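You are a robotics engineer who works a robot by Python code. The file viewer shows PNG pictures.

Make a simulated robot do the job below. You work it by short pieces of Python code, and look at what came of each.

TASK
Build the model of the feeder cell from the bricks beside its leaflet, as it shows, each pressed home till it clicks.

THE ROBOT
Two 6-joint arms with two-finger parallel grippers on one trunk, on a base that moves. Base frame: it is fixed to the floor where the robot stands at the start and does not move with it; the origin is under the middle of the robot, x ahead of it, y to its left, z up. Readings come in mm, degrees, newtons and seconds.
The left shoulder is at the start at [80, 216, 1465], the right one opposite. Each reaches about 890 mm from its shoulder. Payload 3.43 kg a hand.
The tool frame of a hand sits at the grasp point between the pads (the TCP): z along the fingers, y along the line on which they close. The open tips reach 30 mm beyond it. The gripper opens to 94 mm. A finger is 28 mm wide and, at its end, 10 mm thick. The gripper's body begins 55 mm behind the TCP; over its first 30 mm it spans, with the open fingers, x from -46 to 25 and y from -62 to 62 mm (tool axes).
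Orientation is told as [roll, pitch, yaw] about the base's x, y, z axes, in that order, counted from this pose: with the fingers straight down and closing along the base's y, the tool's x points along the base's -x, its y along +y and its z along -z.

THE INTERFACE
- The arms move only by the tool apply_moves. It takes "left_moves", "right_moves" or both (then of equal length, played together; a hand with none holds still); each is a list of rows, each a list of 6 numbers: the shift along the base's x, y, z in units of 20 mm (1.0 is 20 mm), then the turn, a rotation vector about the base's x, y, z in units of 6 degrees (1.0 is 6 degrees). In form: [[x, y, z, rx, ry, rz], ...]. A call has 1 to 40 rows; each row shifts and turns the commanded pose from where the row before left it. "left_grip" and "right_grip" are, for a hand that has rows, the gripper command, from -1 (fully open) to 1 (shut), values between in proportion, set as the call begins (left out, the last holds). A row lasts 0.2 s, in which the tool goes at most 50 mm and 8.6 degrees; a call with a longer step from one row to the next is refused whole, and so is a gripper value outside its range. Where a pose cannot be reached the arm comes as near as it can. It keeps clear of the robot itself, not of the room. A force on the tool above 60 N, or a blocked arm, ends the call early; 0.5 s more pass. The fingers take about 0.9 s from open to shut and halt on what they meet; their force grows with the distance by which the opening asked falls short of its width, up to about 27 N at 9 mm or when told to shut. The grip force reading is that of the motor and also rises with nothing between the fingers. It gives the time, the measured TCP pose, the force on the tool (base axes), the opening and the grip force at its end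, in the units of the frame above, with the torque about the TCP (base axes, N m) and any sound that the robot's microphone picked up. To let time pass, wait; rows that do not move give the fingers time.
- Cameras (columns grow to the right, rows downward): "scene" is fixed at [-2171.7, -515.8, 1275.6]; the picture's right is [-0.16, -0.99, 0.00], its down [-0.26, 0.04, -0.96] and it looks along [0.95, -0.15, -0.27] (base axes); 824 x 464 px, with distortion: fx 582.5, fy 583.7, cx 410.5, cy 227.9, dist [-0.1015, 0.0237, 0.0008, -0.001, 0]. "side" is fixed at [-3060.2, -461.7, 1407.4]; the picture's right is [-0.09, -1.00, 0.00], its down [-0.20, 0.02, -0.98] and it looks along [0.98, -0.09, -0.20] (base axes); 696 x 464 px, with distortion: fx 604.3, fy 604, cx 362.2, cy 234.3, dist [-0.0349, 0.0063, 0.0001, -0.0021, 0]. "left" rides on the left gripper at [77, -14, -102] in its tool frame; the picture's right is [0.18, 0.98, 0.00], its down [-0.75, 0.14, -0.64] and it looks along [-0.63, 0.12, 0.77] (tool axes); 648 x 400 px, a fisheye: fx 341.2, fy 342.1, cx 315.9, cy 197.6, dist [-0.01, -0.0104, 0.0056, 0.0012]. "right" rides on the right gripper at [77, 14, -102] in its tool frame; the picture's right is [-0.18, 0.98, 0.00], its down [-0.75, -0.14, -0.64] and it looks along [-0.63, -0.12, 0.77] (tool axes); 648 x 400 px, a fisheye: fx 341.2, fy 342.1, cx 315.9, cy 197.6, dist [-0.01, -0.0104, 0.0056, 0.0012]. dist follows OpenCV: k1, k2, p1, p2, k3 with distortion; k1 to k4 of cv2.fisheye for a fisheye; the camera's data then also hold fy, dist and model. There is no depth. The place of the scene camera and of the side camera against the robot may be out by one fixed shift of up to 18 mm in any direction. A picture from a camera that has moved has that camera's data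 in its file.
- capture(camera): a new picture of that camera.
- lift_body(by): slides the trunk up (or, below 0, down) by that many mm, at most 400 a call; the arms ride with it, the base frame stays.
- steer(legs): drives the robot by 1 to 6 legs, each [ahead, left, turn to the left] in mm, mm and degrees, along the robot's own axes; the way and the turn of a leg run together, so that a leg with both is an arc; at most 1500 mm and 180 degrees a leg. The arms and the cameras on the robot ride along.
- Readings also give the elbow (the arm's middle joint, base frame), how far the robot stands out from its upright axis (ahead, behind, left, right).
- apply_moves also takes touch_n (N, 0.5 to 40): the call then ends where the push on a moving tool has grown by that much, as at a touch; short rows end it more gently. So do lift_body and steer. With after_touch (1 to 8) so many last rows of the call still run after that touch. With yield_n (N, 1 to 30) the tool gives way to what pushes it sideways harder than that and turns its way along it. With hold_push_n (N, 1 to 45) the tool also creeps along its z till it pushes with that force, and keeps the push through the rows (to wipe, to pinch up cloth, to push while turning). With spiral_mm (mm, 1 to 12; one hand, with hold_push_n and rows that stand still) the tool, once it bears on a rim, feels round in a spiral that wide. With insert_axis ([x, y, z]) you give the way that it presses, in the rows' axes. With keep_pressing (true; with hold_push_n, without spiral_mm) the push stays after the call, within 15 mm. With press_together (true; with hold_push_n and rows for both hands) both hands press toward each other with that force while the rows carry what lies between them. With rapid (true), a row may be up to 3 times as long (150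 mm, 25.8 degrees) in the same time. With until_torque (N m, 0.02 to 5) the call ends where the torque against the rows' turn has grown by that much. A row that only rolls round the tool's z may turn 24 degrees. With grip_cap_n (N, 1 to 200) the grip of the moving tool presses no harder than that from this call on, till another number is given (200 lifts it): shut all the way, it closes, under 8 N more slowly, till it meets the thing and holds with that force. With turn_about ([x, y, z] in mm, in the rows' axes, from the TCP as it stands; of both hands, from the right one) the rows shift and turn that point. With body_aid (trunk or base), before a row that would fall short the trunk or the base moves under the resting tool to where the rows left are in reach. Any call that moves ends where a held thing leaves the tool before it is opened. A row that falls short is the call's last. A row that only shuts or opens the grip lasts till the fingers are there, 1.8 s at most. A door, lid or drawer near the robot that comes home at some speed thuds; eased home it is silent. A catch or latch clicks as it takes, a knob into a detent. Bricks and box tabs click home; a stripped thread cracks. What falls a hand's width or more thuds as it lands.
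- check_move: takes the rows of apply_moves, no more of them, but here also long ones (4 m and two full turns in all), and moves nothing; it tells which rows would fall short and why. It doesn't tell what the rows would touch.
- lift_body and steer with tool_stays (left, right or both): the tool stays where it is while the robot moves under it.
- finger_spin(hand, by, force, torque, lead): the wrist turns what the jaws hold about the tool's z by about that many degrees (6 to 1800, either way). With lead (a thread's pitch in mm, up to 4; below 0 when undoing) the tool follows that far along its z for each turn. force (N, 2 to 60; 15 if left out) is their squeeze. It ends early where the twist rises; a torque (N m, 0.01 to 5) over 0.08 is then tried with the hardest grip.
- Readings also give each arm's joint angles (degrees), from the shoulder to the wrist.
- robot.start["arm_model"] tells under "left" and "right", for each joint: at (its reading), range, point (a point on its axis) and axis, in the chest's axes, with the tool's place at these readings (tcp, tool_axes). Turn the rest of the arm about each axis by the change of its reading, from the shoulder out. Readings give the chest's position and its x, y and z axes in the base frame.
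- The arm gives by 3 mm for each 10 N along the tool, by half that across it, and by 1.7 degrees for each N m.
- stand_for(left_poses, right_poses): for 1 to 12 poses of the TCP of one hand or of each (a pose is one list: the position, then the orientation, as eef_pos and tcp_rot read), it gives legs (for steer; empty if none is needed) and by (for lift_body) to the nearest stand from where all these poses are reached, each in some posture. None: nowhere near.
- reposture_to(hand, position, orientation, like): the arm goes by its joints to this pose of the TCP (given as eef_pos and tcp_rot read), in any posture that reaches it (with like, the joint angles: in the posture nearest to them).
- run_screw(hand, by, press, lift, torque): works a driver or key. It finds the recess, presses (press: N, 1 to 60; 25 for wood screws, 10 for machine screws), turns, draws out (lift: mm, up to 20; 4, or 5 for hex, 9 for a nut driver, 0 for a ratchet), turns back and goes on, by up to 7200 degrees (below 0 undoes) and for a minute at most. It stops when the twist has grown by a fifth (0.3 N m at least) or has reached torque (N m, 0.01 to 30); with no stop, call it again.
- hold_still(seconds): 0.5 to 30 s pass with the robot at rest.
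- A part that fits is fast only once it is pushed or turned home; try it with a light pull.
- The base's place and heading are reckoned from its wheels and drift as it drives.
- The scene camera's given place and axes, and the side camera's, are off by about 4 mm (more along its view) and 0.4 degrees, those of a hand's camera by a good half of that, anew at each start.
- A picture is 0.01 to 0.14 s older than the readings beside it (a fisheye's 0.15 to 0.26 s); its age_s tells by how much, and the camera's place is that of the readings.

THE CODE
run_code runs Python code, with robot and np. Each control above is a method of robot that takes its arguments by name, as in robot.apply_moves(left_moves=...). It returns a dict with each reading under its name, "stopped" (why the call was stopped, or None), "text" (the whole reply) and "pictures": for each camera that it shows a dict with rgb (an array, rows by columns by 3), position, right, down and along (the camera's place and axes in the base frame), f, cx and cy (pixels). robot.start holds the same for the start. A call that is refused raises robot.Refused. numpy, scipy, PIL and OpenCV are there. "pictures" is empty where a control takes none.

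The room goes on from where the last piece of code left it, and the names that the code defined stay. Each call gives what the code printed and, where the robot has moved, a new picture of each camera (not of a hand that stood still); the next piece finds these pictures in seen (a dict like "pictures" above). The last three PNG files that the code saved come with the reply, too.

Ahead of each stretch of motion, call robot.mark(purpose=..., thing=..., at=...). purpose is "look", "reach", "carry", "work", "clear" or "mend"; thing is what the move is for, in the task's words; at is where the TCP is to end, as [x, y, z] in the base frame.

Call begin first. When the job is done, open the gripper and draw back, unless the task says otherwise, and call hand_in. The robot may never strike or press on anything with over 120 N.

Request:
begin()

```text
The code runs in /workdir/runs/start0.
time: 0.0
left_eef_pos: [628.4, 41.6, 1112.0]
left_tcp_rot: [0.0, 0.0, 0.1]
left_force: [0.0, 1.3, -0.4]
left_moment: [0.01, -0.01, -0.01]
left_gripper_width: 94.1
left_grasp_force: 0.2
left_joint angles: [-17.6, 42.0, 0.0, 72.2, 0.0, -114.3, 17.7]
left_elbow: [339.8, 135.6, 1220.7]
right_eef_pos: [512.0, -417.6, 1011.7]
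right_tcp_rot: [0.0, 0.1, 0.0]
right_force: [-0.1, -0.8, 0.5]
right_moment: [-0.01, 0.0, 0.0]
right_gripper_width: 94.0
right_grasp_force: 0.1
right_joint angles: [25.1, 21.2, 0.0, 89.3, 0.0, -110.5, -25.1]
right_elbow: [228.5, -283.2, 1141.6]
trunk travel left (down, up): [-796.0, 44.0]
robot x, y, heading: [-1.1, -0.0, 0.2]
stands out: [678.0, 390.0, 380.0, 480.0]
chest position: [0.5, 1.0, 1464.8]
chest axes: [[1.0, 0.0, -0.0003], [0.0, 1.0, 0.0001], [0.0003, -0.0001, 1.0]]
at 0 s; pictures: scene, right, left, side
```

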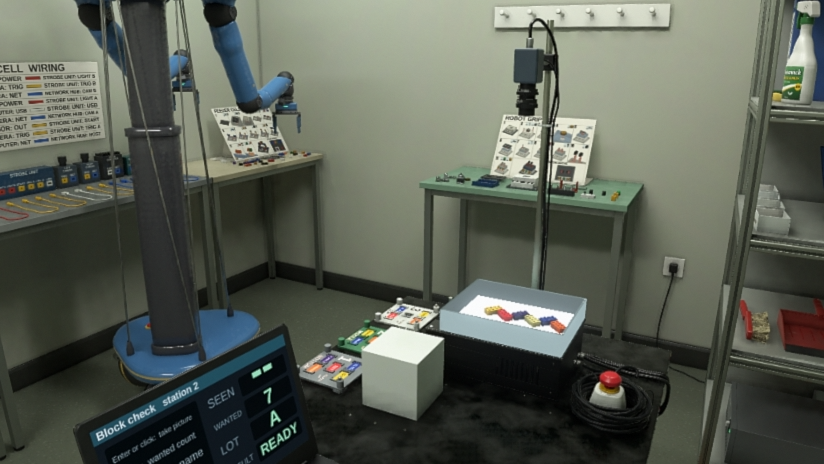

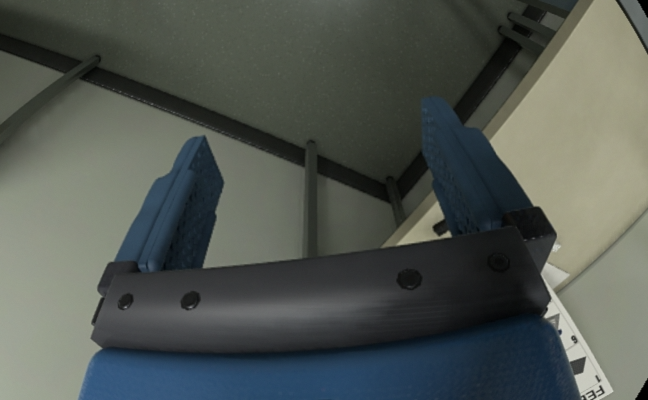

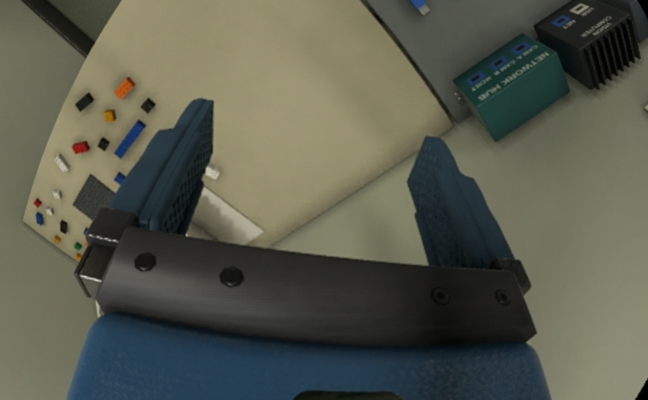

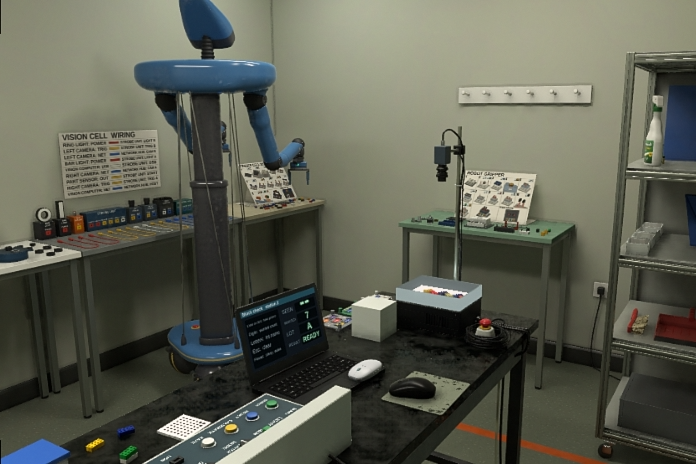

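```python
import cv2, json
from PIL import Image
S=robot.start
print(S.keys())
for k,v in S.items():
    if k not in('pictures','text'): print(k,v)
for c,p in S['pictures'].items():
    print(c,{k:v for k,v in p.items() if k!='rgb'})
def crop(rgb,x0,y0,x1,y1,s,name):
    im=Image.fromarray(rgb[y0:y1,x0:x1]).resize((int((x1-x0)*s),int((y1-y0)*s)),Image.LANCZOS); im.save(name)
crop(S['pictures']['scene']['rgb'],180,70,340,200,7,'a.png')
crop(S['pictures']['side']['rgb'],210,130,340,230,8,'b.png')
crop(S['pictures']['left']['rgb'],0,40,280,300,4,'c.png')
```

```text
dict_keys(['stopped', 'text', 'time', 'left_eef_pos', 'left_tcp_rot', 'left_force', 'left_moment', 'left_gripper_width', 'left_grasp_force', 'left_joint angles', 'left_elbow', 'right_eef_pos', 'right_tcp_rot', 'right_force', 'right_moment', 'right_gripper_width', 'right_grasp_force', 'right_joint angles', 'right_elbow', 'trunk travel left (down, up)', 'robot x, y, heading', 'stands out', 'chest position', 'chest axes', 'pictures', 'arm_model'])
stopped None
time 0.0
left_eef_pos [628.4, 41.6, 1112.0]
left_tcp_rot [0.0, 0.0, 0.1]
left_force [0.0, 1.3, -0.4]
left_moment [0.01, -0.01, -0.01]
left_gripper_width 94.1
left_grasp_force 0.2
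left_joint angles [-17.6, 42.0, 0.0, 72.2, 0.0, -114.3, 17.7]
left_elbow [339.8, 135.6, 1220.7]
right_eef_pos [512.0, -417.6, 1011.7]
right_tcp_rot [0.0, 0.1, 0.0]
right_force [-0.1, -0.8, 0.5]
right_moment [-0.01, 0.0, 0.0]
right_gripper_width 94.0
right_grasp_force 0.1
right_joint angles [25.1, 21.2, 0.0, 89.3, 0.0, -110.5, -25.1]
right_elbow [228.5, -283.2, 1141.6]
trunk travel left (down, up) [-796.0, 44.0]
robot x, y, heading [-1.1, -0.0, 0.2]
stands out [678.0, 390.0, 380.0, 480.0]
chest position [0.5, 1.0, 1464.8]
chest axes [[1.0, 0.0, -0.0003], [0.0, 1.0, 0.0001], [0.0003, -0.0001, 1.0]]
arm_model {'left': {'at': [-17.58, 42.05, 0.0, 72.22, 0.02, -114.26, 17.66], 'range': [[-107.0, 107.0], [-66.0, 124.0], [0.0, 0.0], [2.0, 147.0], [-164.0, 164.0], [-115.0, 115.0], [-172.0, 172.0]], 'point': [[79.6, 215.8, 102.1], [79.6, 215.8, 0.2], [149.0, 193.8, -80.5], [337.3, 134.1, -244.1], [440.1, 101.6, -236.0], [627.7, 42.1, -147.2], [627.7, 42.1, -217.2]], 'axis': [[-0.0003, 0.0001, 1.0], [-0.302, -0.9533, 0.0], [0.0, 0.0, 0.0], [-0.302, -0.9533, 0.0], [-0.869, 0.2753, -0.4113], [-0.3021, -0.9533, 0.0003], [-0.0003, 0.0005, 1.0]], 'slides': [False, False, False, False, False, False, False], 'tcp': [627.8, 42.0, -352.2], 'tool_axes': [[-1.0, -0.0012, -0.0003], [-0.0012, 1.0, -0.0005], [0.0003, -0.0005, -1.0]]}, 'right': {'at': [25.08, 21.24, 0.0, 89.28, -0.01, -110.52, -25.07], 'range': [[-107.0, 107.0], [-66.0, 124.0], [0.0, 0.0], [2.0, 147.0], [-164.0, 164.0], [-115.0, 115.0], [-172.0, 172.0]], 'point': [[79.6, -215.5, 102.1], [79.6, -215.5, 0.3], [115.3, -232.2, -101.1], [229.9, -285.8, -324.1], [327.8, -331.6, -323.1], [511.0, -417.3, -247.3], [511.0, -417.4, -317.3]], 'axis': [[0.0003, -0.0001, -1.0], [-0.4238, -0.9057, 0.0], [0.0, 0.0, 0.0], [-0.4238, -0.9057, 0.0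], [0.8482, -0.3969, 0.3509], [-0.4239, -0.9057, 0.0], [0.0003, -0.0002, -1.0]], 'slides': [False, False, False, False, False, False, False], 'tcp': [511.0, -417.4, -452.3], 'tool_axes': [[-1.0, 0.0001, -0.0003], [0.0001, 1.0, -0.0002], [0.0003, -0.0002, -1.0]]}}
scene {'position': array([-2171.7,  -515.8,  1275.6]), 'right': array([-0.1602, -0.9871,  0.    ]), 'down': array([-0.2623,  0.0426, -0.964 ]), 'along': array([ 0.9516, -0.1544, -0.2657]), 'f': 582.5, 'cx': 410.5, 'cy': 227.9, 'fy': 583.7, 'dist': array([-0.1015,  0.0237,  0.0008, -0.001 ,  0.    ]), 'model': 'radial', 'age_s': 0.024}
right {'position': array([ 435.5, -402.8, 1113.6]), 'right': array([1.835e-01, 9.830e-01, 7.000e-04]), 'down': array([ 0.7538, -0.1411,  0.6418]), 'along': array([ 0.631 , -0.1171, -0.7669]), 'f': 341.2, 'cx': 315.9, 'cy': 197.6, 'fy': 342.1, 'dist': array([-0.01  , -0.0104,  0.0056,  0.0012]), 'model': 'fisheye', 'age_s': 0.214}
left {'position': array([ 552. ,   27.5, 1214.4]), 'right': array([-1.855e-01,  9.827e-01, -2.000e-04]), 'down': array([0.753 , 0.1424, 0.6425]), 'along': array([ 0.6314,  0.1189, -0.7663]), 'f': 341.2, 'cx': 315.9, 'cy': 197.6, 'fy': 342.1, 'dist': array([-0.01  , -0.0104,  0.0056,  0.0012]), 'model': 'fisheye', 'age_s': 0.184}
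side {'position': array([-3060.2,  -461.7,  1407.4]), 'right': array([-0.0911, -0.9958,  0.    ]), 'down': array([-0.2007,  0.0184, -0.9795]), 'along': array([ 0.9754, -0.0893, -0.2016]), 'f': 604.3, 'cx': 362.2, 'cy': 234.3, 'fy': 604.0, 'dist': array([-0.0349,  0.0063,  0.0001, -0.0021,  0.    ]), 'model': 'radial', 'age_s': 0.034}
at 0 s; pictures: a.png, b.png, c.png
```

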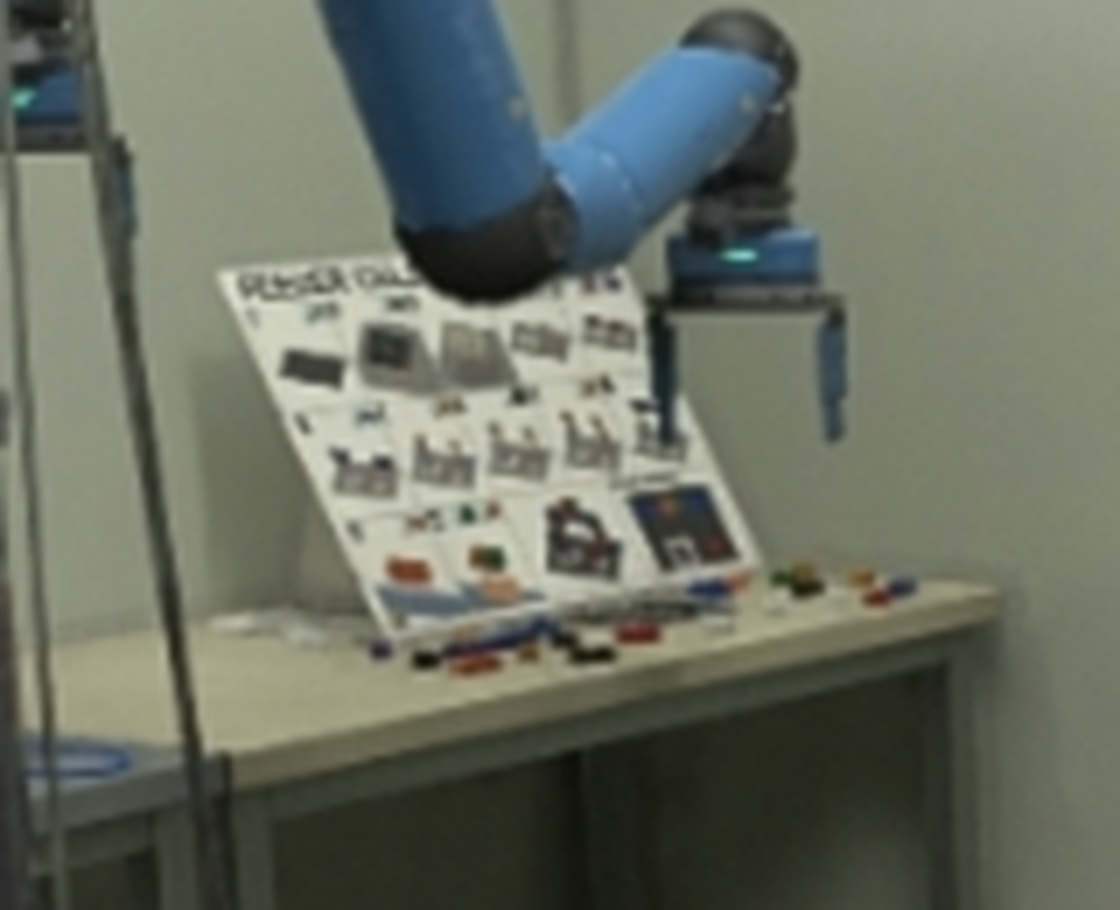

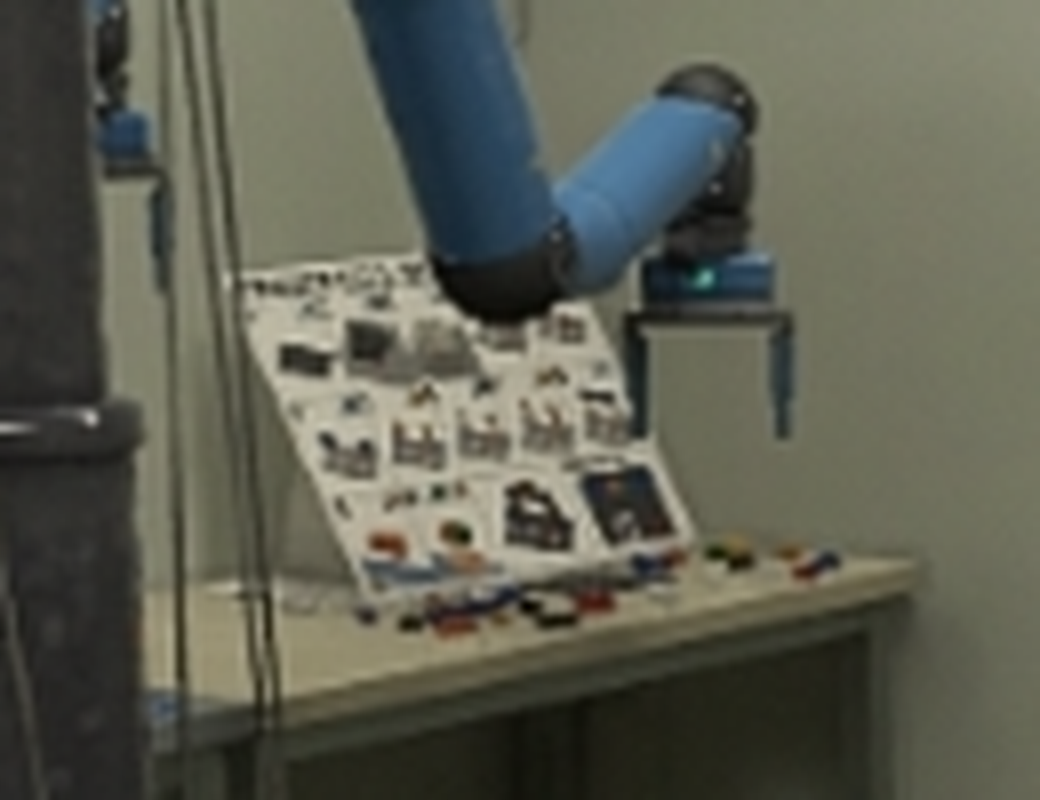

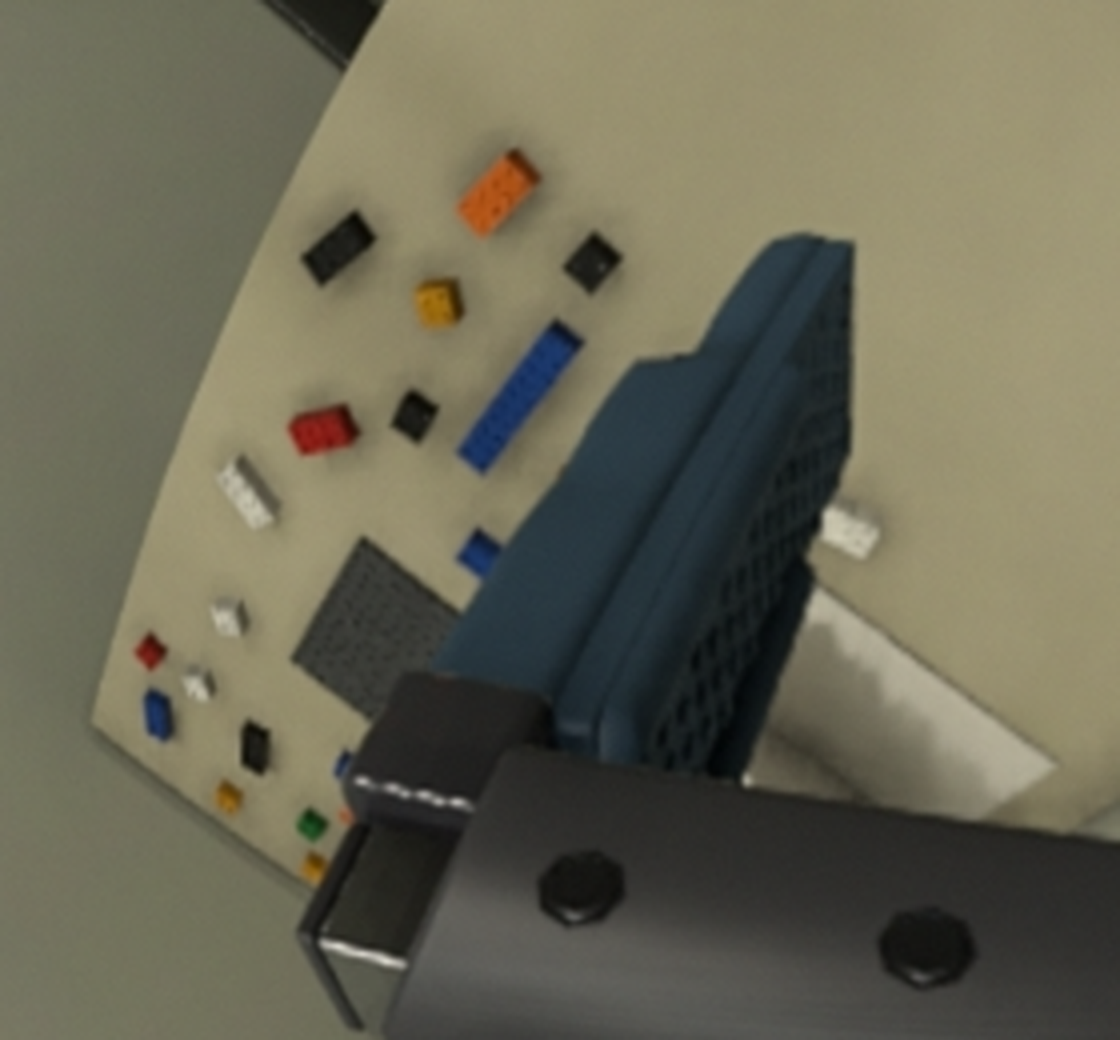

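```python
from scipy.spatial.transform import Rotation as Rot
def Kmat(p): return np.array([[p['f'],0,p['cx']],[0,p['fy'],p['cy']],[0,0,1.]])
def Rcam(p): return np.stack([p['right'],p['down'],p['along']],1)
def rays(p,uv):
    uv=np.array(uv,float).reshape(-1,2)
    if p['model']=='fisheye':
        x=(uv[:,0]-p['cx'])/p['f']; y=(uv[:,1]-p['cy'])/p['fy']; rd=np.hypot(x,y)+1e-12
        k=p['dist']; th=rd.copy()
        for _ in range(10):
            t2=th*th
            f=th*(1+k[0]*t2+k[1]*t2**2+k[2]*t2**3+k[3]*t2**4)-rd
            th-=f/(1+3*k[0]*t2+5*k[1]*t2**2+7*k[2]*t2**3+9*k[3]*t2**4)
        d=np.stack([x/rd*np.sin(th),y/rd*np.sin(th),np.cos(th)],1)
    else:
        n=cv2.undistortPoints(uv.reshape(-1,1,2),Kmat(p),np.array(p['dist'])).reshape(-1,2)
        d=np.c_[n,np.ones(len(n))]; d/=np.linalg.norm(d,axis=1)[:,None]
    return d@Rcam(p).T
def proj(p,P):
    P=np.array(P,float).reshape(-1,3)
    c=(P-p['position'])@Rcam(p)
    if p['model']=='fisheye':
        r=np.hypot(c[:,0],c[:,1])+1e-12; th=np.arctan2(r,c[:,2]); k=p['dist']; t2=th*th
        rd=th*(1+k[0]*t2+k[1]*t2**2+k[2]*t2**3+k[3]*t2**4)
        return np.stack([p['cx']+p['f']*rd*c[:,0]/r,p['cy']+p['fy']*rd*c[:,1]/r],1)
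    return cv2.projectPoints(c,np.zeros(3),np.zeros(3),Kmat(p),np.array(p['dist']))[0].reshape(-1,2)
def onz(p,uv,z):
    d=rays(p,uv); t=(z-p['position'][2])/d[:,2]; return p['position']+d*t[:,None]
def tri(obs):
    A=np.zeros((3,3));b=np.zeros(3)
    for p,uv in obs:
        d=rays(p,uv)[0]; M=np.eye(3)-np.outer(d,d); A+=M; b+=M@p['position']
    X=np.linalg.solve(A,b)
    return X,[np.round(proj(p,X)[0]-uv,1) for p,uv in obs]
np.set_printoptions(precision=2,suppress=True,linewidth=160)
P0=S['pictures']
sc=lambda x,y:(180+x/7-.43,70+y/7-.43)
sd=lambda x,y:(210+x/8-.44,130+y/8-.44)
lf=lambda x,y:(x/4-.37,40+y/4-.37)
print('corner',tri([(P0['scene'],sc(1000,590)),(P0['side'],sd(922,562)),(P0['left'],lf(92,718))]))
print('orange',tri([(P0['scene'],sc(476,660)),(P0['side'],sd(455,622)),(P0['left'],lf(497,195))]))
print('red',tri([(P0['scene'],sc(638,628)),(P0['side'],sd(596,597)),(P0['left'],lf(320,430))]))
print('black',tri([(P0['scene'],sc(592,652)),(P0['side'],sd(557,614)),(P0['left'],lf(337,250))]))
for n,a,b in [('TL',(217,272),(226,276)),('BL',(392,640),(365,592)),('BR',(762,570),(697,540))]:
    print(n,tri([(P0['scene'],sc(*a)),(P0['side'],sd(*b))]))
```

```text
corner (array([1076.83, -564.7 ,  807.78]), [array([3. , 1.3]), array([-2.4, -1. ]), array([-0.2, -0. ])])
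orange (array([ 733.29, -194.21,  818.95]), [array([3.4, 1.2]), array([-1.7, -1.7]), array([ 4.7, -2.2])])
red (array([ 840.64, -297.95,  820.53]), [array([3.1, 1.5]), array([-2. , -1.6]), array([ 1.6, -1.3])])
black (array([ 759.8 , -271.31,  818.55]), [array([3.2, 1.1]), array([-1.9, -1.4]), array([ 2.8, -1.7])])
TL (array([ 370.4 ,  -80.8 , 1115.98]), [array([-0.5,  0.9]), array([ 0.4, -0.6])])
BL (array([ 429.13, -162.11,  882.92]), [array([-0.1,  0.9]), array([ 0.1, -0.6])])
BR (array([ 144.79, -406.13,  958.15]), [array([-0.1,  1.1]), array([ 0.2, -0.8])])
at 0 s; pictures: none, as the robot has not moved
```

```python
L=P0['left'];Rr=P0['right']
for z in (790,810):
    print(z)
    print('L front edge',onz(L,[lf(92,718),lf(200,400),lf(345,70),(96,0)],z))
    print('L left edge',onz(L,[(362,0),(455,126)],z))
    print('L back edge',onz(L,[(275,243),(350,190),(430,135)],z))
    print('L right edge',onz(L,[lf(300,890)],z))
    print('L plate',onz(L,[lf(362,538),lf(292,658)],z))
    print('L stand',onz(L,[lf(815,580),lf(1058,765)],z))
    print('R front edge',onz(Rr,[(580,0),(500,110),(385,245)],z))
    print('scene front',onz(P0['scene'],[sc(1000,590),sc(225,760)],z))
    print('scene leaflet',onz(P0['scene'],[sc(392,640),sc(762,570)],z))
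def topview(p,z,x0,x1,y0,y1,res,name=None):
    xs=np.arange(x1,x0,-res); ys=np.arange(y1,y0,-res)
    X,Y=np.meshgrid(xs,ys,indexing='ij')
    uv=proj(p,np.c_[X.ravel(),Y.ravel(),np.full(X.size,z)]).reshape(*X.shape,2).astype(np.float32)
    im=cv2.remap(p['rgb'],uv[...,0],uv[...,1],cv2.INTER_CUBIC)
    if name: Image.fromarray(im).save(name)
    return im
im=topview(L,810,300,1500,-700,500,1.2,'a.png')
```

```text
790
L front edge [[1099.62 -589.84  790.  ]
 [ 857.53 -399.26  790.  ]
 [ 702.52 -284.67  790.  ]
 [ 616.72 -261.41  790.  ]]
L left edge [[589.6   90.47 790.  ]
 [728.74 269.24 790.  ]]
L back edge [[1023.12   39.29  790.  ]
 [ 876.02  144.    790.  ]
 [ 752.67  236.13  790.  ]]
L right edge [[1220.94 -462.03  790.  ]]
L plate [[ 923.19 -317.78  790.  ]
 [1010.31 -388.62  790.  ]]
L stand [[908.72 -92.43 790.  ]
 [995.05  16.71 790.  ]]
R front edge [[ 478.92 -117.22  790.  ]
 [ 612.87 -222.51  790.  ]
 [ 806.82 -371.09  790.  ]]
scene front [[1257.89 -549.92  790.  ]
 [ 568.82  -29.43  790.  ]]
scene leaflet [[1077.71  -74.4   790.  ]
 [1421.13 -346.75  790.  ]]
810
L front edge [[1073.81 -560.74  810.  ]
 [ 843.14 -379.15  810.  ]
 [ 695.43 -269.96  810.  ]
 [ 613.67 -247.79  810.  ]]
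L left edge [[587.83  87.5  810.  ]
 [720.41 257.85 810.  ]]
L back edge [[1000.92   38.74  810.  ]
 [ 860.75  138.51  810.  ]
 [ 743.21  226.29  810.  ]]
L right edge [[1189.42 -438.96  810.  ]]
L plate [[ 905.7  -301.5   810.  ]
 [ 988.71 -369.01  810.  ]]
L stand [[891.91 -86.78 810.  ]
 [974.17  17.21 810.  ]]
R front edge [[ 476.24 -134.87  810.  ]
 [ 601.91 -233.66  810.  ]
 [ 783.87 -373.05  810.  ]]
scene front [[1116.64 -548.51  810.  ]
 [ 455.95  -49.46  810.  ]]
scene leaflet [[ 943.88  -92.58  810.  ]
 [1273.15 -353.71  810.  ]]
at 0 s; pictures: a.png
```

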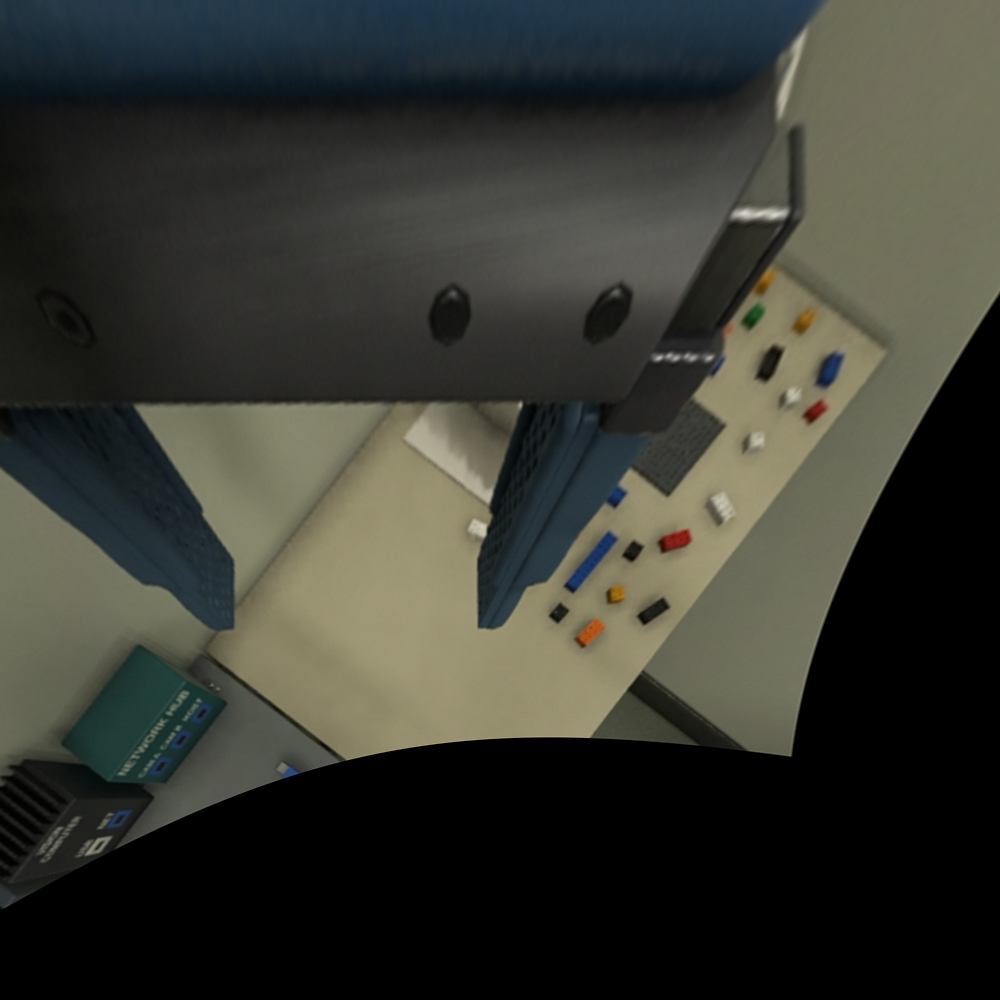

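```python
sc0=P0['scene'];sd0=P0['side']
crop(sc0['rgb'],0,130,420,420,3,'a.png')
crop(sd0['rgb'],0,0,400,420,2.6,'b.png')
print('R wall',onz(Rr,[(5,52),(200,125),(380,200)],0))
print('back wall',onz(Rr,[(400,178),(480,85)],0))
print('leg FR',onz(Rr,[(311,143)],0),'leg BR',onz(Rr,[(390,180)],0),'green leg',onz(Rr,[(98,60)],0), 'legs',onz(Rr,[(500,30),(510,15)],0))
print('scene legs',onz(sc0,[(320,290),(272,278),(428,308),(17,447)],0))
print('grey front',onz(sc0,[(0,224),(100,201),(200,180),(215,177),(323,154)],787))
print('grey front side',onz(sd0,[(82,250),(150,237),(240,219),(324,200)],787))
print('green',onz(sc0,[(420,182),(627,208),(643,183)],787))
```

```text
R wall [[  289.24 -1755.34     0.  ]
 [  918.73  -939.3      0.  ]
 [ 1416.21  -302.21     0.  ]]
back wall [[1312.02 -210.43    0.  ]
 [ 932.33  120.89    0.  ]]
leg FR [[1084.22 -541.8     0.  ]] leg BR [[1314.99 -253.22    0.  ]] green leg [[  538.08 -1255.93     0.  ]] legs [[720.92 199.74   0.  ]
 [664.23 241.96   0.  ]]
scene legs [[ 1111.42  -502.13     0.  ]
 [ 1364.93  -203.95     0.  ]
 [  745.59 -1086.86     0.  ]
 [ -278.4    601.19     0.  ]]
grey front [[-145.64  570.2   787.  ]
 [ 166.74  338.59  787.  ]
 [ 547.95   20.2   787.  ]
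 [ 613.27  -37.11  787.  ]
 [1272.44 -553.38  787.  ]]
grey front side [[-294.9   562.2   787.  ]
 [ -28.49  324.91  787.  ]
 [ 445.64  -69.9   787.  ]
 [1158.19 -578.2   787.  ]]
green [[  324.04  -963.33   787.  ]
 [ -277.59 -1627.66   787.  ]
 [  159.88 -1952.66   787.  ]]
at 0 s; pictures: a.png, b.png
```

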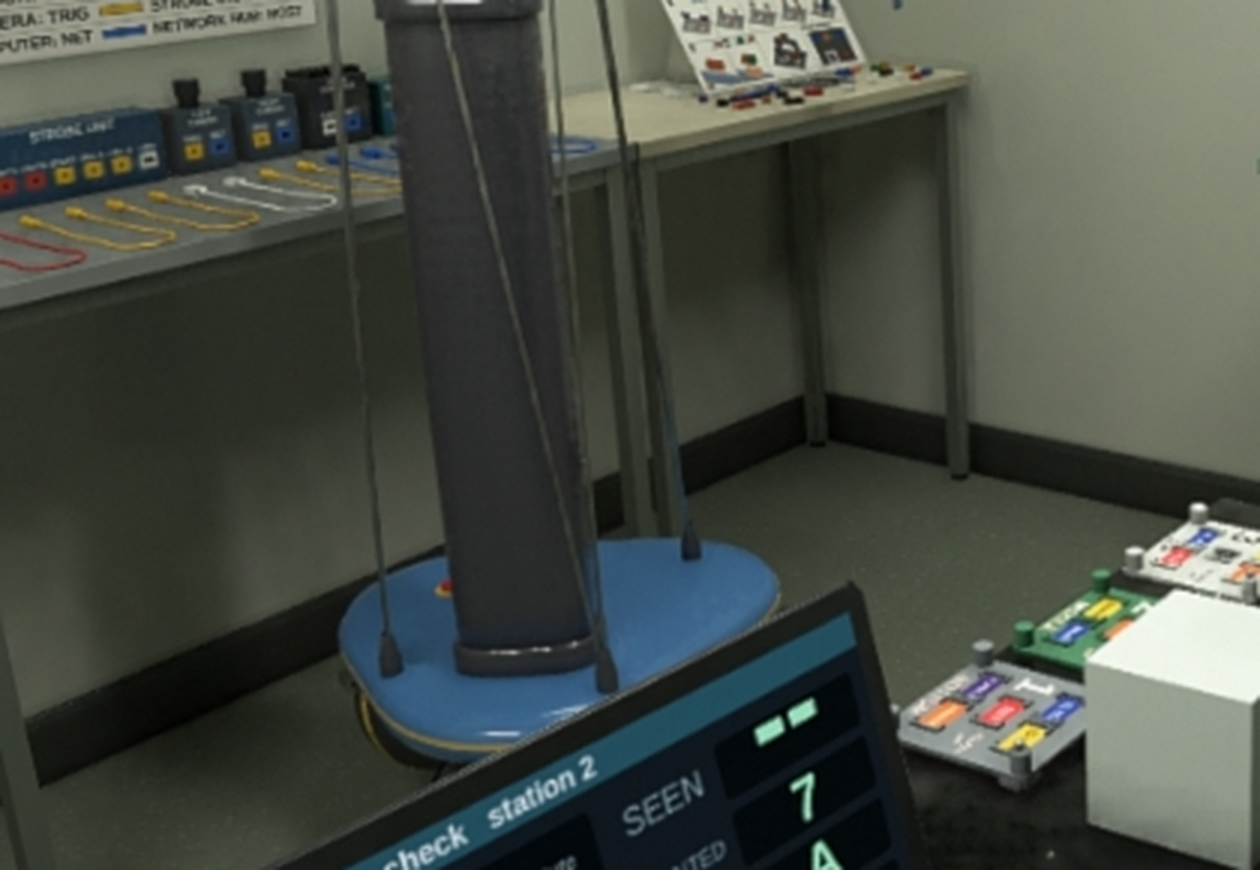

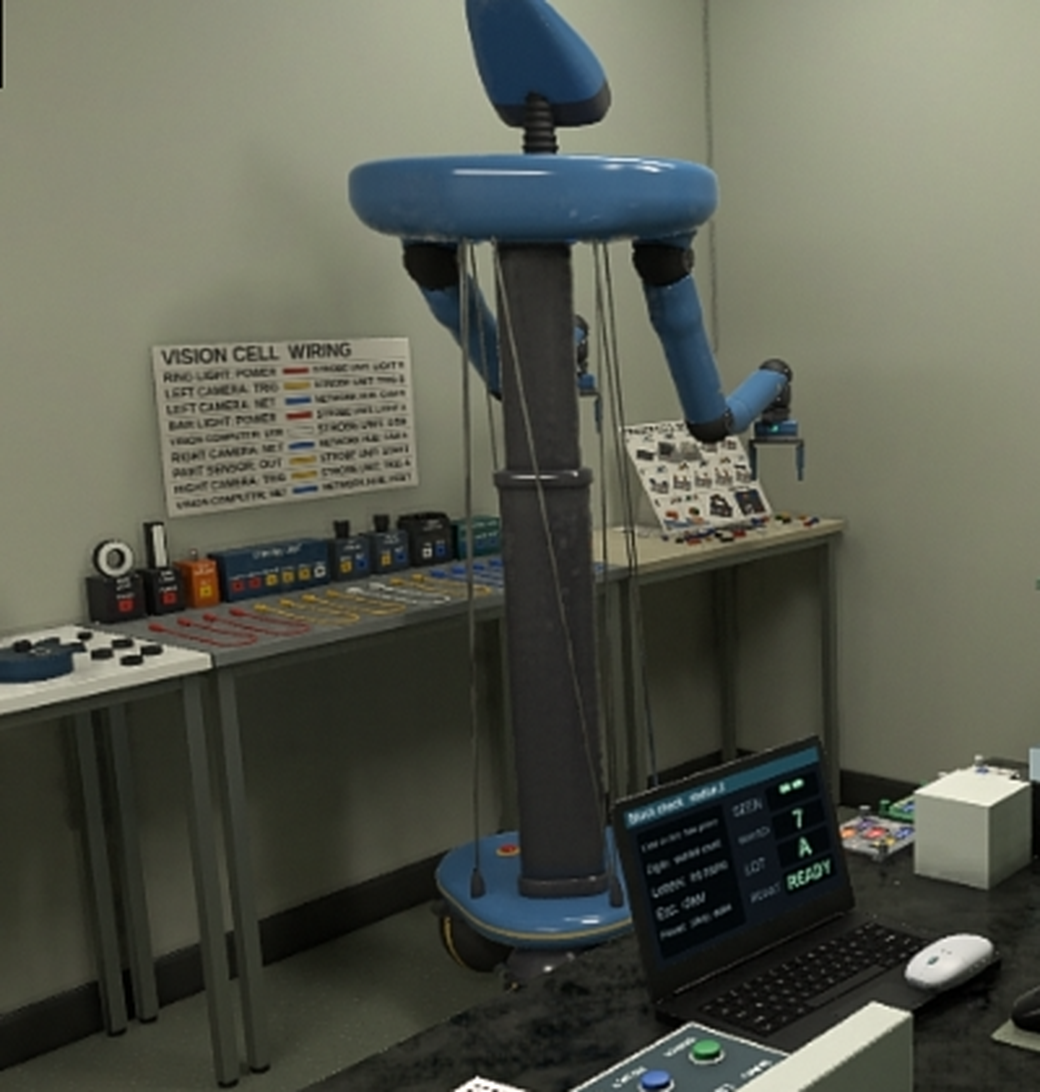

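```python
hd=np.radians(52.3); U=np.array([np.cos(hd),np.sin(hd),0]); V=np.array([-np.sin(hd),np.cos(hd),0]); C=np.array([1100,-590,0.])
def uv_(P): P=np.atleast_2d(P)-C; return np.c_[P@U,P@V,P[:,2]]
a3=lambda x,y:(x/3,130+y/3)
pts=[(340,630),(355,690),(410,735),(480,748),(560,735),(740,630),(779,590),(745,552),(650,537),(440,555),(370,585)]
for z in (180,230,280):
    print(z);print(onz(sc0,[a3(*q) for q in pts],z)[:,:2].round().T)
    print('rods',onz(sc0,[a3(391,672),a3(607,690),a3(691,557),a3(525,676)],z)[:,:2].round().T)
# finger tips
for s in (-1,1):
    T=np.array(S['right_eef_pos'])+[0,s*52,-30]
    print(proj(sc0,T),proj(sd0,T))
print(sc(835,440),sc(668,443),sd(783,438),sd(637,438))
print(uv_(np.array([[0,0,0],[628,42,1112],[512,-418,1012],[538,-1256,0],[1084,-542,0],[919,-939,0],[932,121,0]])))
print(uv_(onz(sd0,[(228/2.6,1085/2.6),(260/2.6,1070/2.6),(116/2.6,1035/2.6),(149/2.6,1022/2.6)],0)))
```

```text
180
[[ 192.    4. -128. -171. -151.  118.  244.  392.  474.  446.  345.]
 [ 378.  300.  193.   96.    4. -191. -234. -170.  -13.  304.  381.]]
rods [[ 51. -38. 385.  17.]
 [267. -35. -89.  82.]]
230
[[  85.  -95. -221. -263. -243.   13.  134.  275.  353.  327.  230.]
 [ 337.  263.  161.   68.  -20. -205. -247. -186.  -36.  267.  340.]]
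rods [[ -50. -135.  268.  -83.]
 [ 231.  -57. -108.   55.]]
280
[[ -23. -194. -314. -354. -335.  -91.   24.  158.  232.  207.  115.]
 [ 296.  226.  128.   41.  -44. -220. -260. -201.  -59.  229.  299.]]
rods [[-152. -233.  152. -183.]
 [ 195.  -79. -128.   27.]]
[[305.54 135.36]] [[308.45 183.55]]
[[282.28 135.92]] [[290.74 183.74]]
(298.85571428571427, 132.42714285714285) (274.99857142857144, 132.85571428571427) (307.435, 184.31) (289.185, 184.31)
[[-205.86 1231.15    0.  ]
 [ 211.41  759.94 1112.  ]
 [-223.49  570.42 1012.  ]
 [-870.63   37.39    0.  ]
 [  28.19   42.01    0.  ]
 [-386.82  -70.21    0.  ]
 [ 459.82  567.72    0.  ]]
[[  26.72 1883.48    0.  ]
 [  27.94 1817.59    0.  ]
 [ 383.6  1885.5     0.  ]
 [ 382.34 1818.87    0.  ]]
at 0 s; pictures: none, as the robot has not moved
```

```python
goal=C+U*(-355)+V*490
th=np.radians(52.1)
d=goal[:2]-np.array([-1.1,0]); h0=np.radians(0.2)
a=-(h0+th/2); b=np.array([[np.cos(a),-np.sin(a)],[np.sin(a),np.cos(a)]])@d/np.sinc(th/2/np.pi)
print(goal,b)
endT=goal+U*512-V*418+[0,0,1012]
robot.mark(purpose='reach',thing='bricks and leaflet of the feeder cell',at=endT.round().tolist())
r=robot.steer(legs=[[float(b[0]),float(b[1]),52.1]])
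print(r['text'])
```

```text
[ 495.21 -571.24    0.  ] [ 199.27 -757.67]
time: 4.8
left_eef_pos: [855.9, -63.8, 1112.5]
left_tcp_rot: [0.1, 0.0, 51.9]
left_force: [-0.2, -0.4, -0.2]
left_moment: [0.01, 0.0, -0.02]
left_gripper_width: 94.1
left_grasp_force: 0.0
left_joint angles: [-17.6, 42.1, 0.0, 72.1, 0.0, -114.2, 17.7]
left_elbow: [599.2, -237.0, 1222.7]
right_eef_pos: [1145.1, -439.6, 1011.0]
right_tcp_rot: [0.0, 0.0, 51.8]
right_force: [0.3, 0.3, -0.6]
right_moment: [0.01, -0.01, 0.0]
right_gripper_width: 94.0
right_grasp_force: 0.1
right_joint angles: [25.1, 21.3, 0.0, 89.3, 0.0, -110.5, -25.1]
right_elbow: [864.7, -581.0, 1141.9]
trunk travel left (down, up): [-796.0, 44.0]
robot x, y, heading: [498.9, -582.8, 51.8]
stands out: [678.0, 411.0, 366.0, 480.0]
chest position: [501.1, -584.3, 1465.6]
chest axes: [[0.6183, 0.7859, -0.0005], [-0.7859, 0.6183, 0.0009], [0.001, -0.0001, 1.0]]
cut short: leg 1
at 5 s; pictures: scene, right, left, side
```

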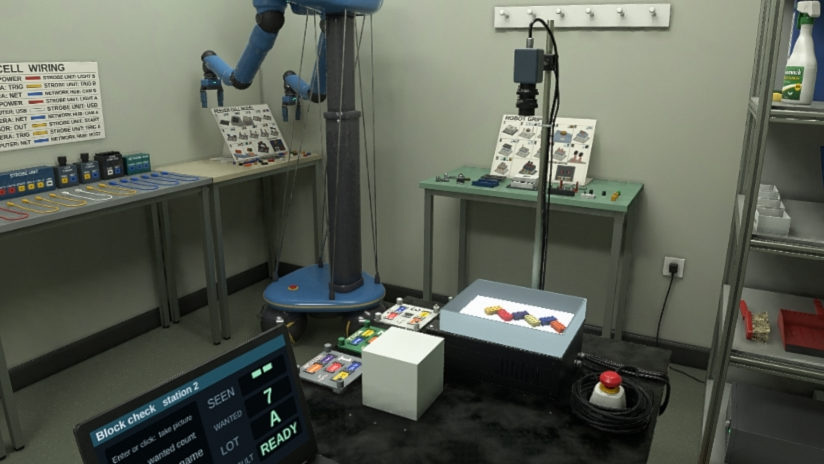

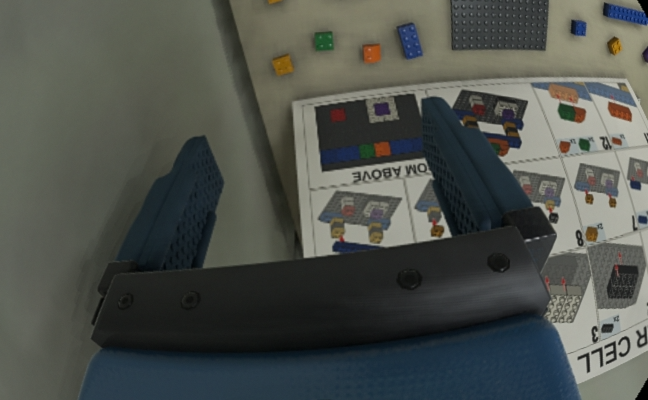

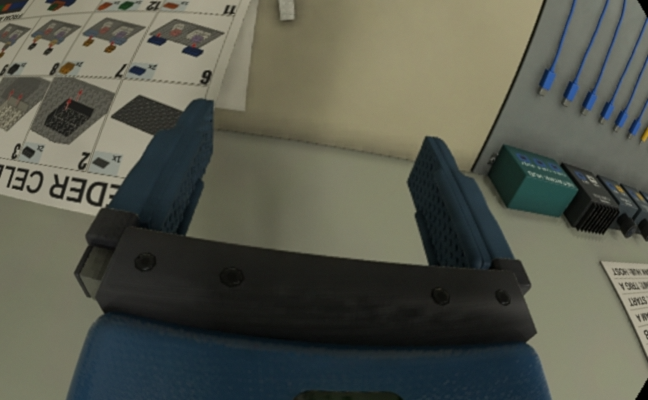

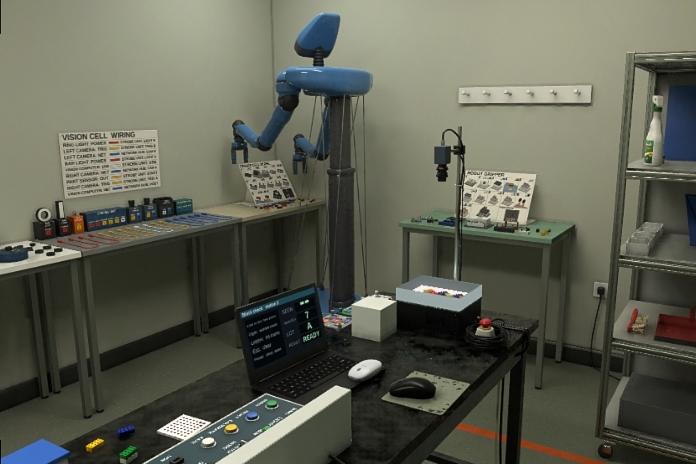

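```python
print(r['stopped'])
P1=dict(seen)
def show(p,name,s=2.5,rot=True,box=None):
    a=p['rgb']
    if box: a=a[box[1]:box[3],box[0]:box[2]]
    if rot: a=a[::-1,::-1]
    Image.fromarray(np.ascontiguousarray(a)).resize((int(a.shape[1]*s),int(a.shape[0]*s)),Image.LANCZOS).save(name)
show(P1['right'],'a.png',3,False,(250,0,648,400)); show(P1['left'],'b.png',4,False,(0,0,324,230))
for c in ('left','right'): print(uv_(P1[c]['position']))
```

```text
None
[[ 191.97  500.73 1213.2 ]]
[[  70.46   70.89 1112.2 ]]
at 5 s; pictures: a.png, b.png
```

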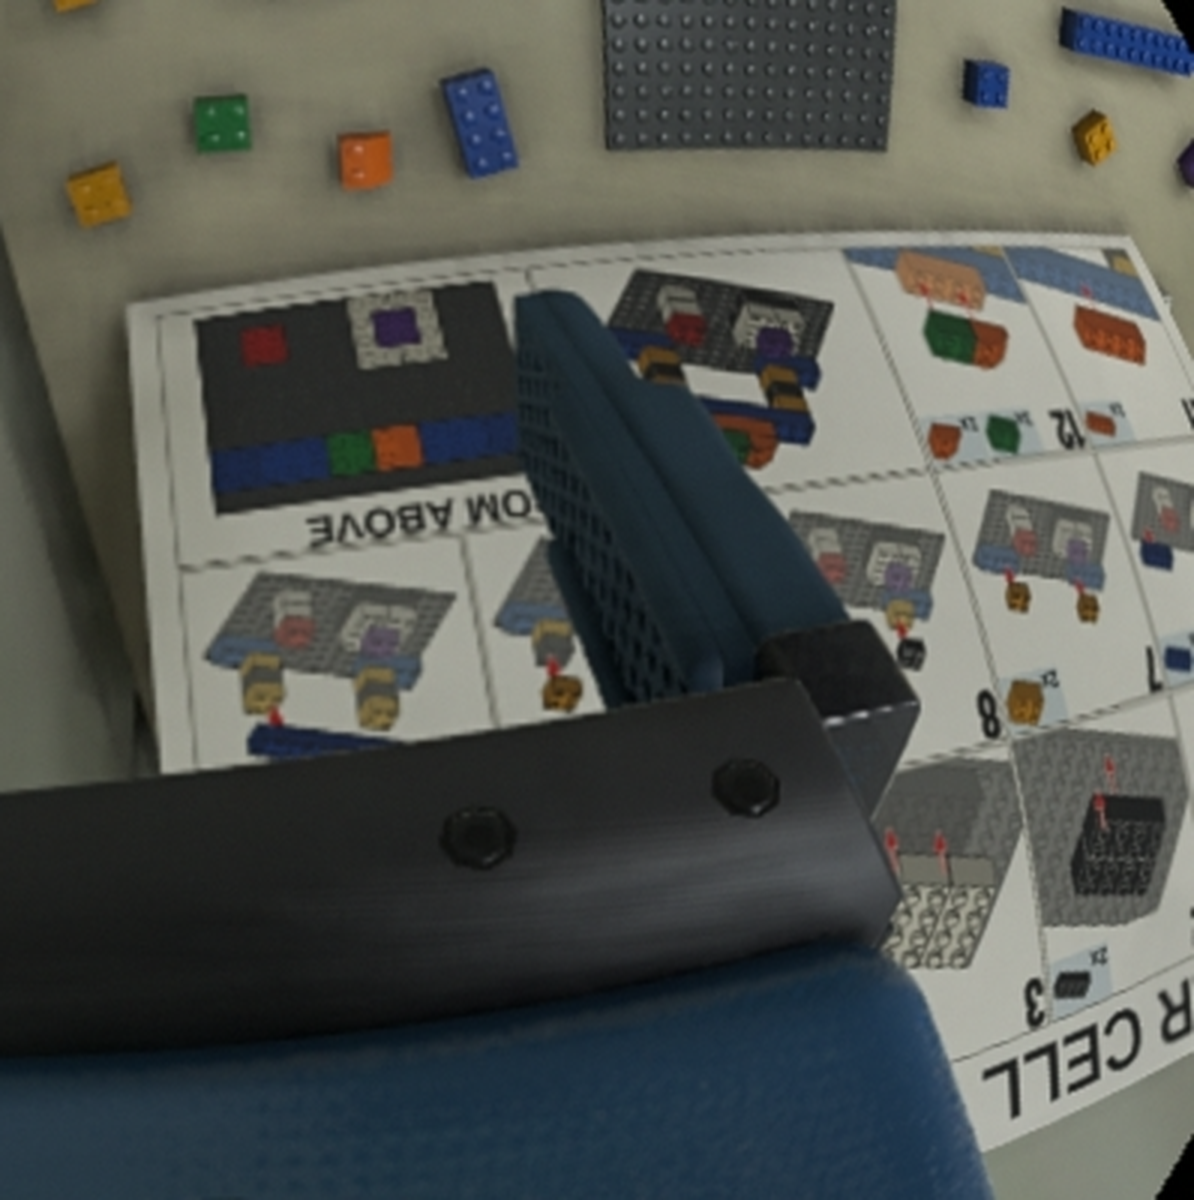

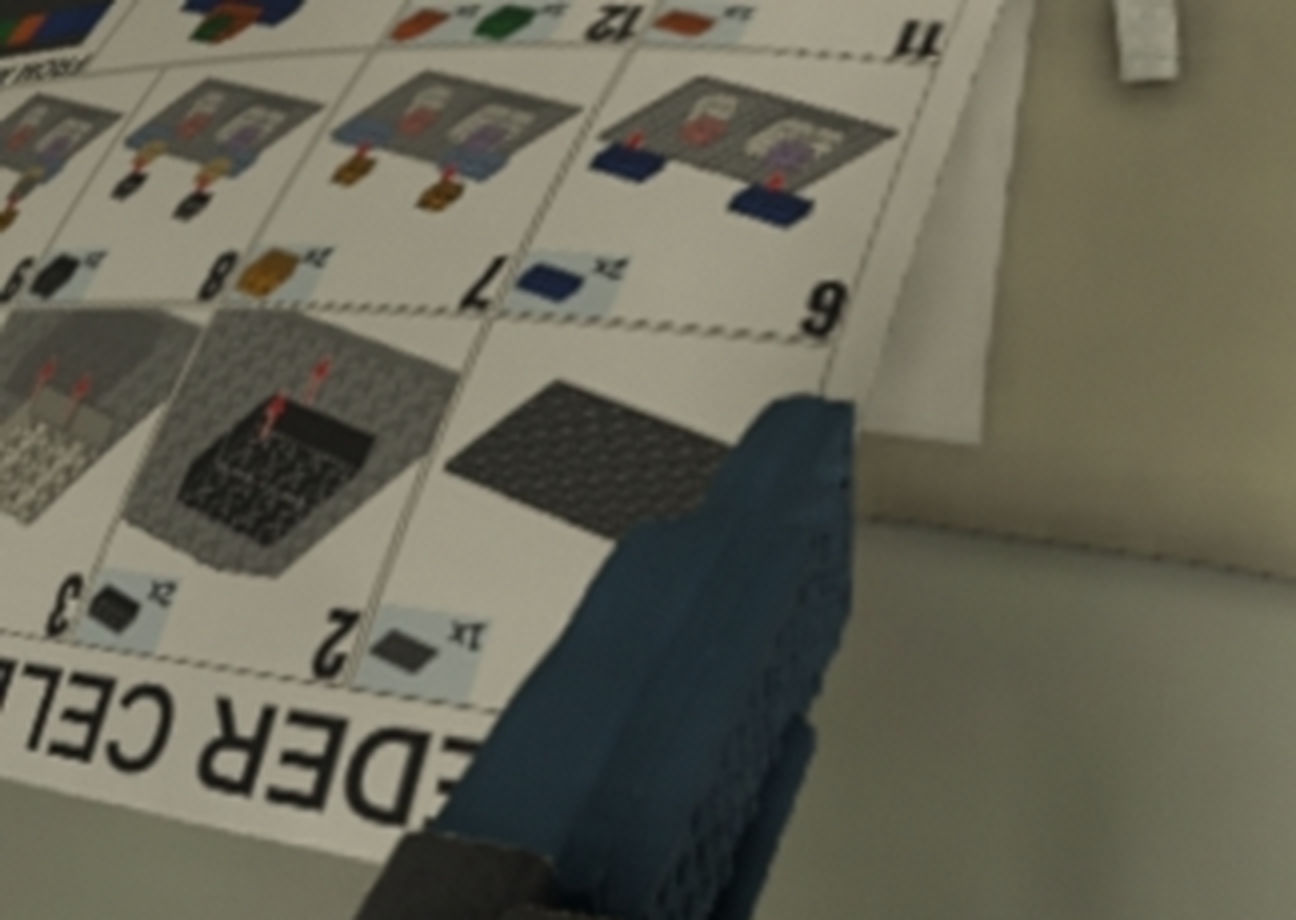

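```python
ra=lambda x,y:(250+x/3-.33,y/3-.33); lb=lambda x,y:(x/4-.37,y/4-.37)
R1=P1['right'];L1=P1['left']
pts=[]
for a,b in [((1096,452),(636,44)),((931,468),(373,47)),((1173,697),(488,316)),((1011,737),(213,305)),((1047,1025),(72,645)),((1072,985),(113,608)),((1024,703),(268,272)),((1003,434),(503,20))]:
    X,e=tri([(R1,ra(*a)),(L1,lb(*b))]); pts.append(X); print(uv_(X),e)
pts=np.array(pts); c=pts.mean(0); n=np.linalg.svd(pts-c)[2][2]; n*=np.sign(n[2]); print(n@U,n@V,n[2])
def onplane(p,uv,c,n):
    d=rays(p,uv); t=((c-p['position'])@n)/(d@n); return p['position']+d*t[:,None]
print(uv_(onplane(R1,[ra(128,303),ra(1130,237),ra(1100,1097)],c,n)))
LC,LN=c,n
def planeview(p,o,ex,ey,w,h,res,name=None):
    xs=np.arange(0,w,res); ys=np.arange(0,h,res); X,Y=np.meshgrid(xs,ys)
    P=o+X.reshape(-1,1)*ex+Y.reshape(-1,1)*ey
    uv=proj(p,P).reshape(*X.shape,2).astype(np.float32)
    im=cv2.remap(p['rgb'],uv[...,0],uv[...,1],cv2.INTER_CUBIC)
    if name: Image.fromarray(im).save(name)
    return im
ex=np.cross([0,0,1.],n); ex/=np.linalg.norm(ex); ey=np.cross(ex,n); print(ex@V,ey)
planeview(R1,c-ex*180-ey*160,ex,ey,480,370,.35,'a.png');planeview(L1,c-ex*180-ey*160,ex,ey,480,370,.35,'b.png')
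for z in (785,): print(uv_(onz(R1,[ra(607,148),ra(887,150),ra(603,3),ra(895,3)],z+3)))
```

```text
[[253.28 355.04 887.03]] [array([ 0. , -0.1]), array([-0. ,  0.1])]
[[251.65 272.85 885.48]] [array([-0.1,  0.4]), array([ 0.2, -0.4])]
[[297.45 353.89 964.87]] [array([ 0. , -0.1]), array([-0.1,  0.1])]
[[295.64 272.6  962.97]] [array([-0.2,  1.1]), array([ 0.5, -1. ])]
[[ 342.44  272.36 1037.01]] [array([ 0.1, -0.6]), array([-0.4,  0.5])]
[[ 336.45  283.03 1030.01]] [array([ 0. , -0.3]), array([-0.2,  0.2])]
[[292.21 283.25 953.37]] [array([-0. , -0.1]), array([-0.,  0.])]
[[247.6  310.83 877.73]] [array([-0.1,  0.1]), array([ 0.1, -0.2])]
-0.8618017436269158 -0.000980441801782272 0.5072443133397171
[[ 200.92   22.09  798.62]
 [ 206.28  439.06  808.53]
 [ 356.89  291.96 1064.13]]
-0.9999993528596421 [-0.31 -0.4  -0.86]
[[173.74 190.07 788.  ]
 [178.33 307.75 788.  ]
 [123.18 191.69 788.  ]
 [121.38 308.97 788.  ]]
at 5 s; pictures: a.png, b.png
```

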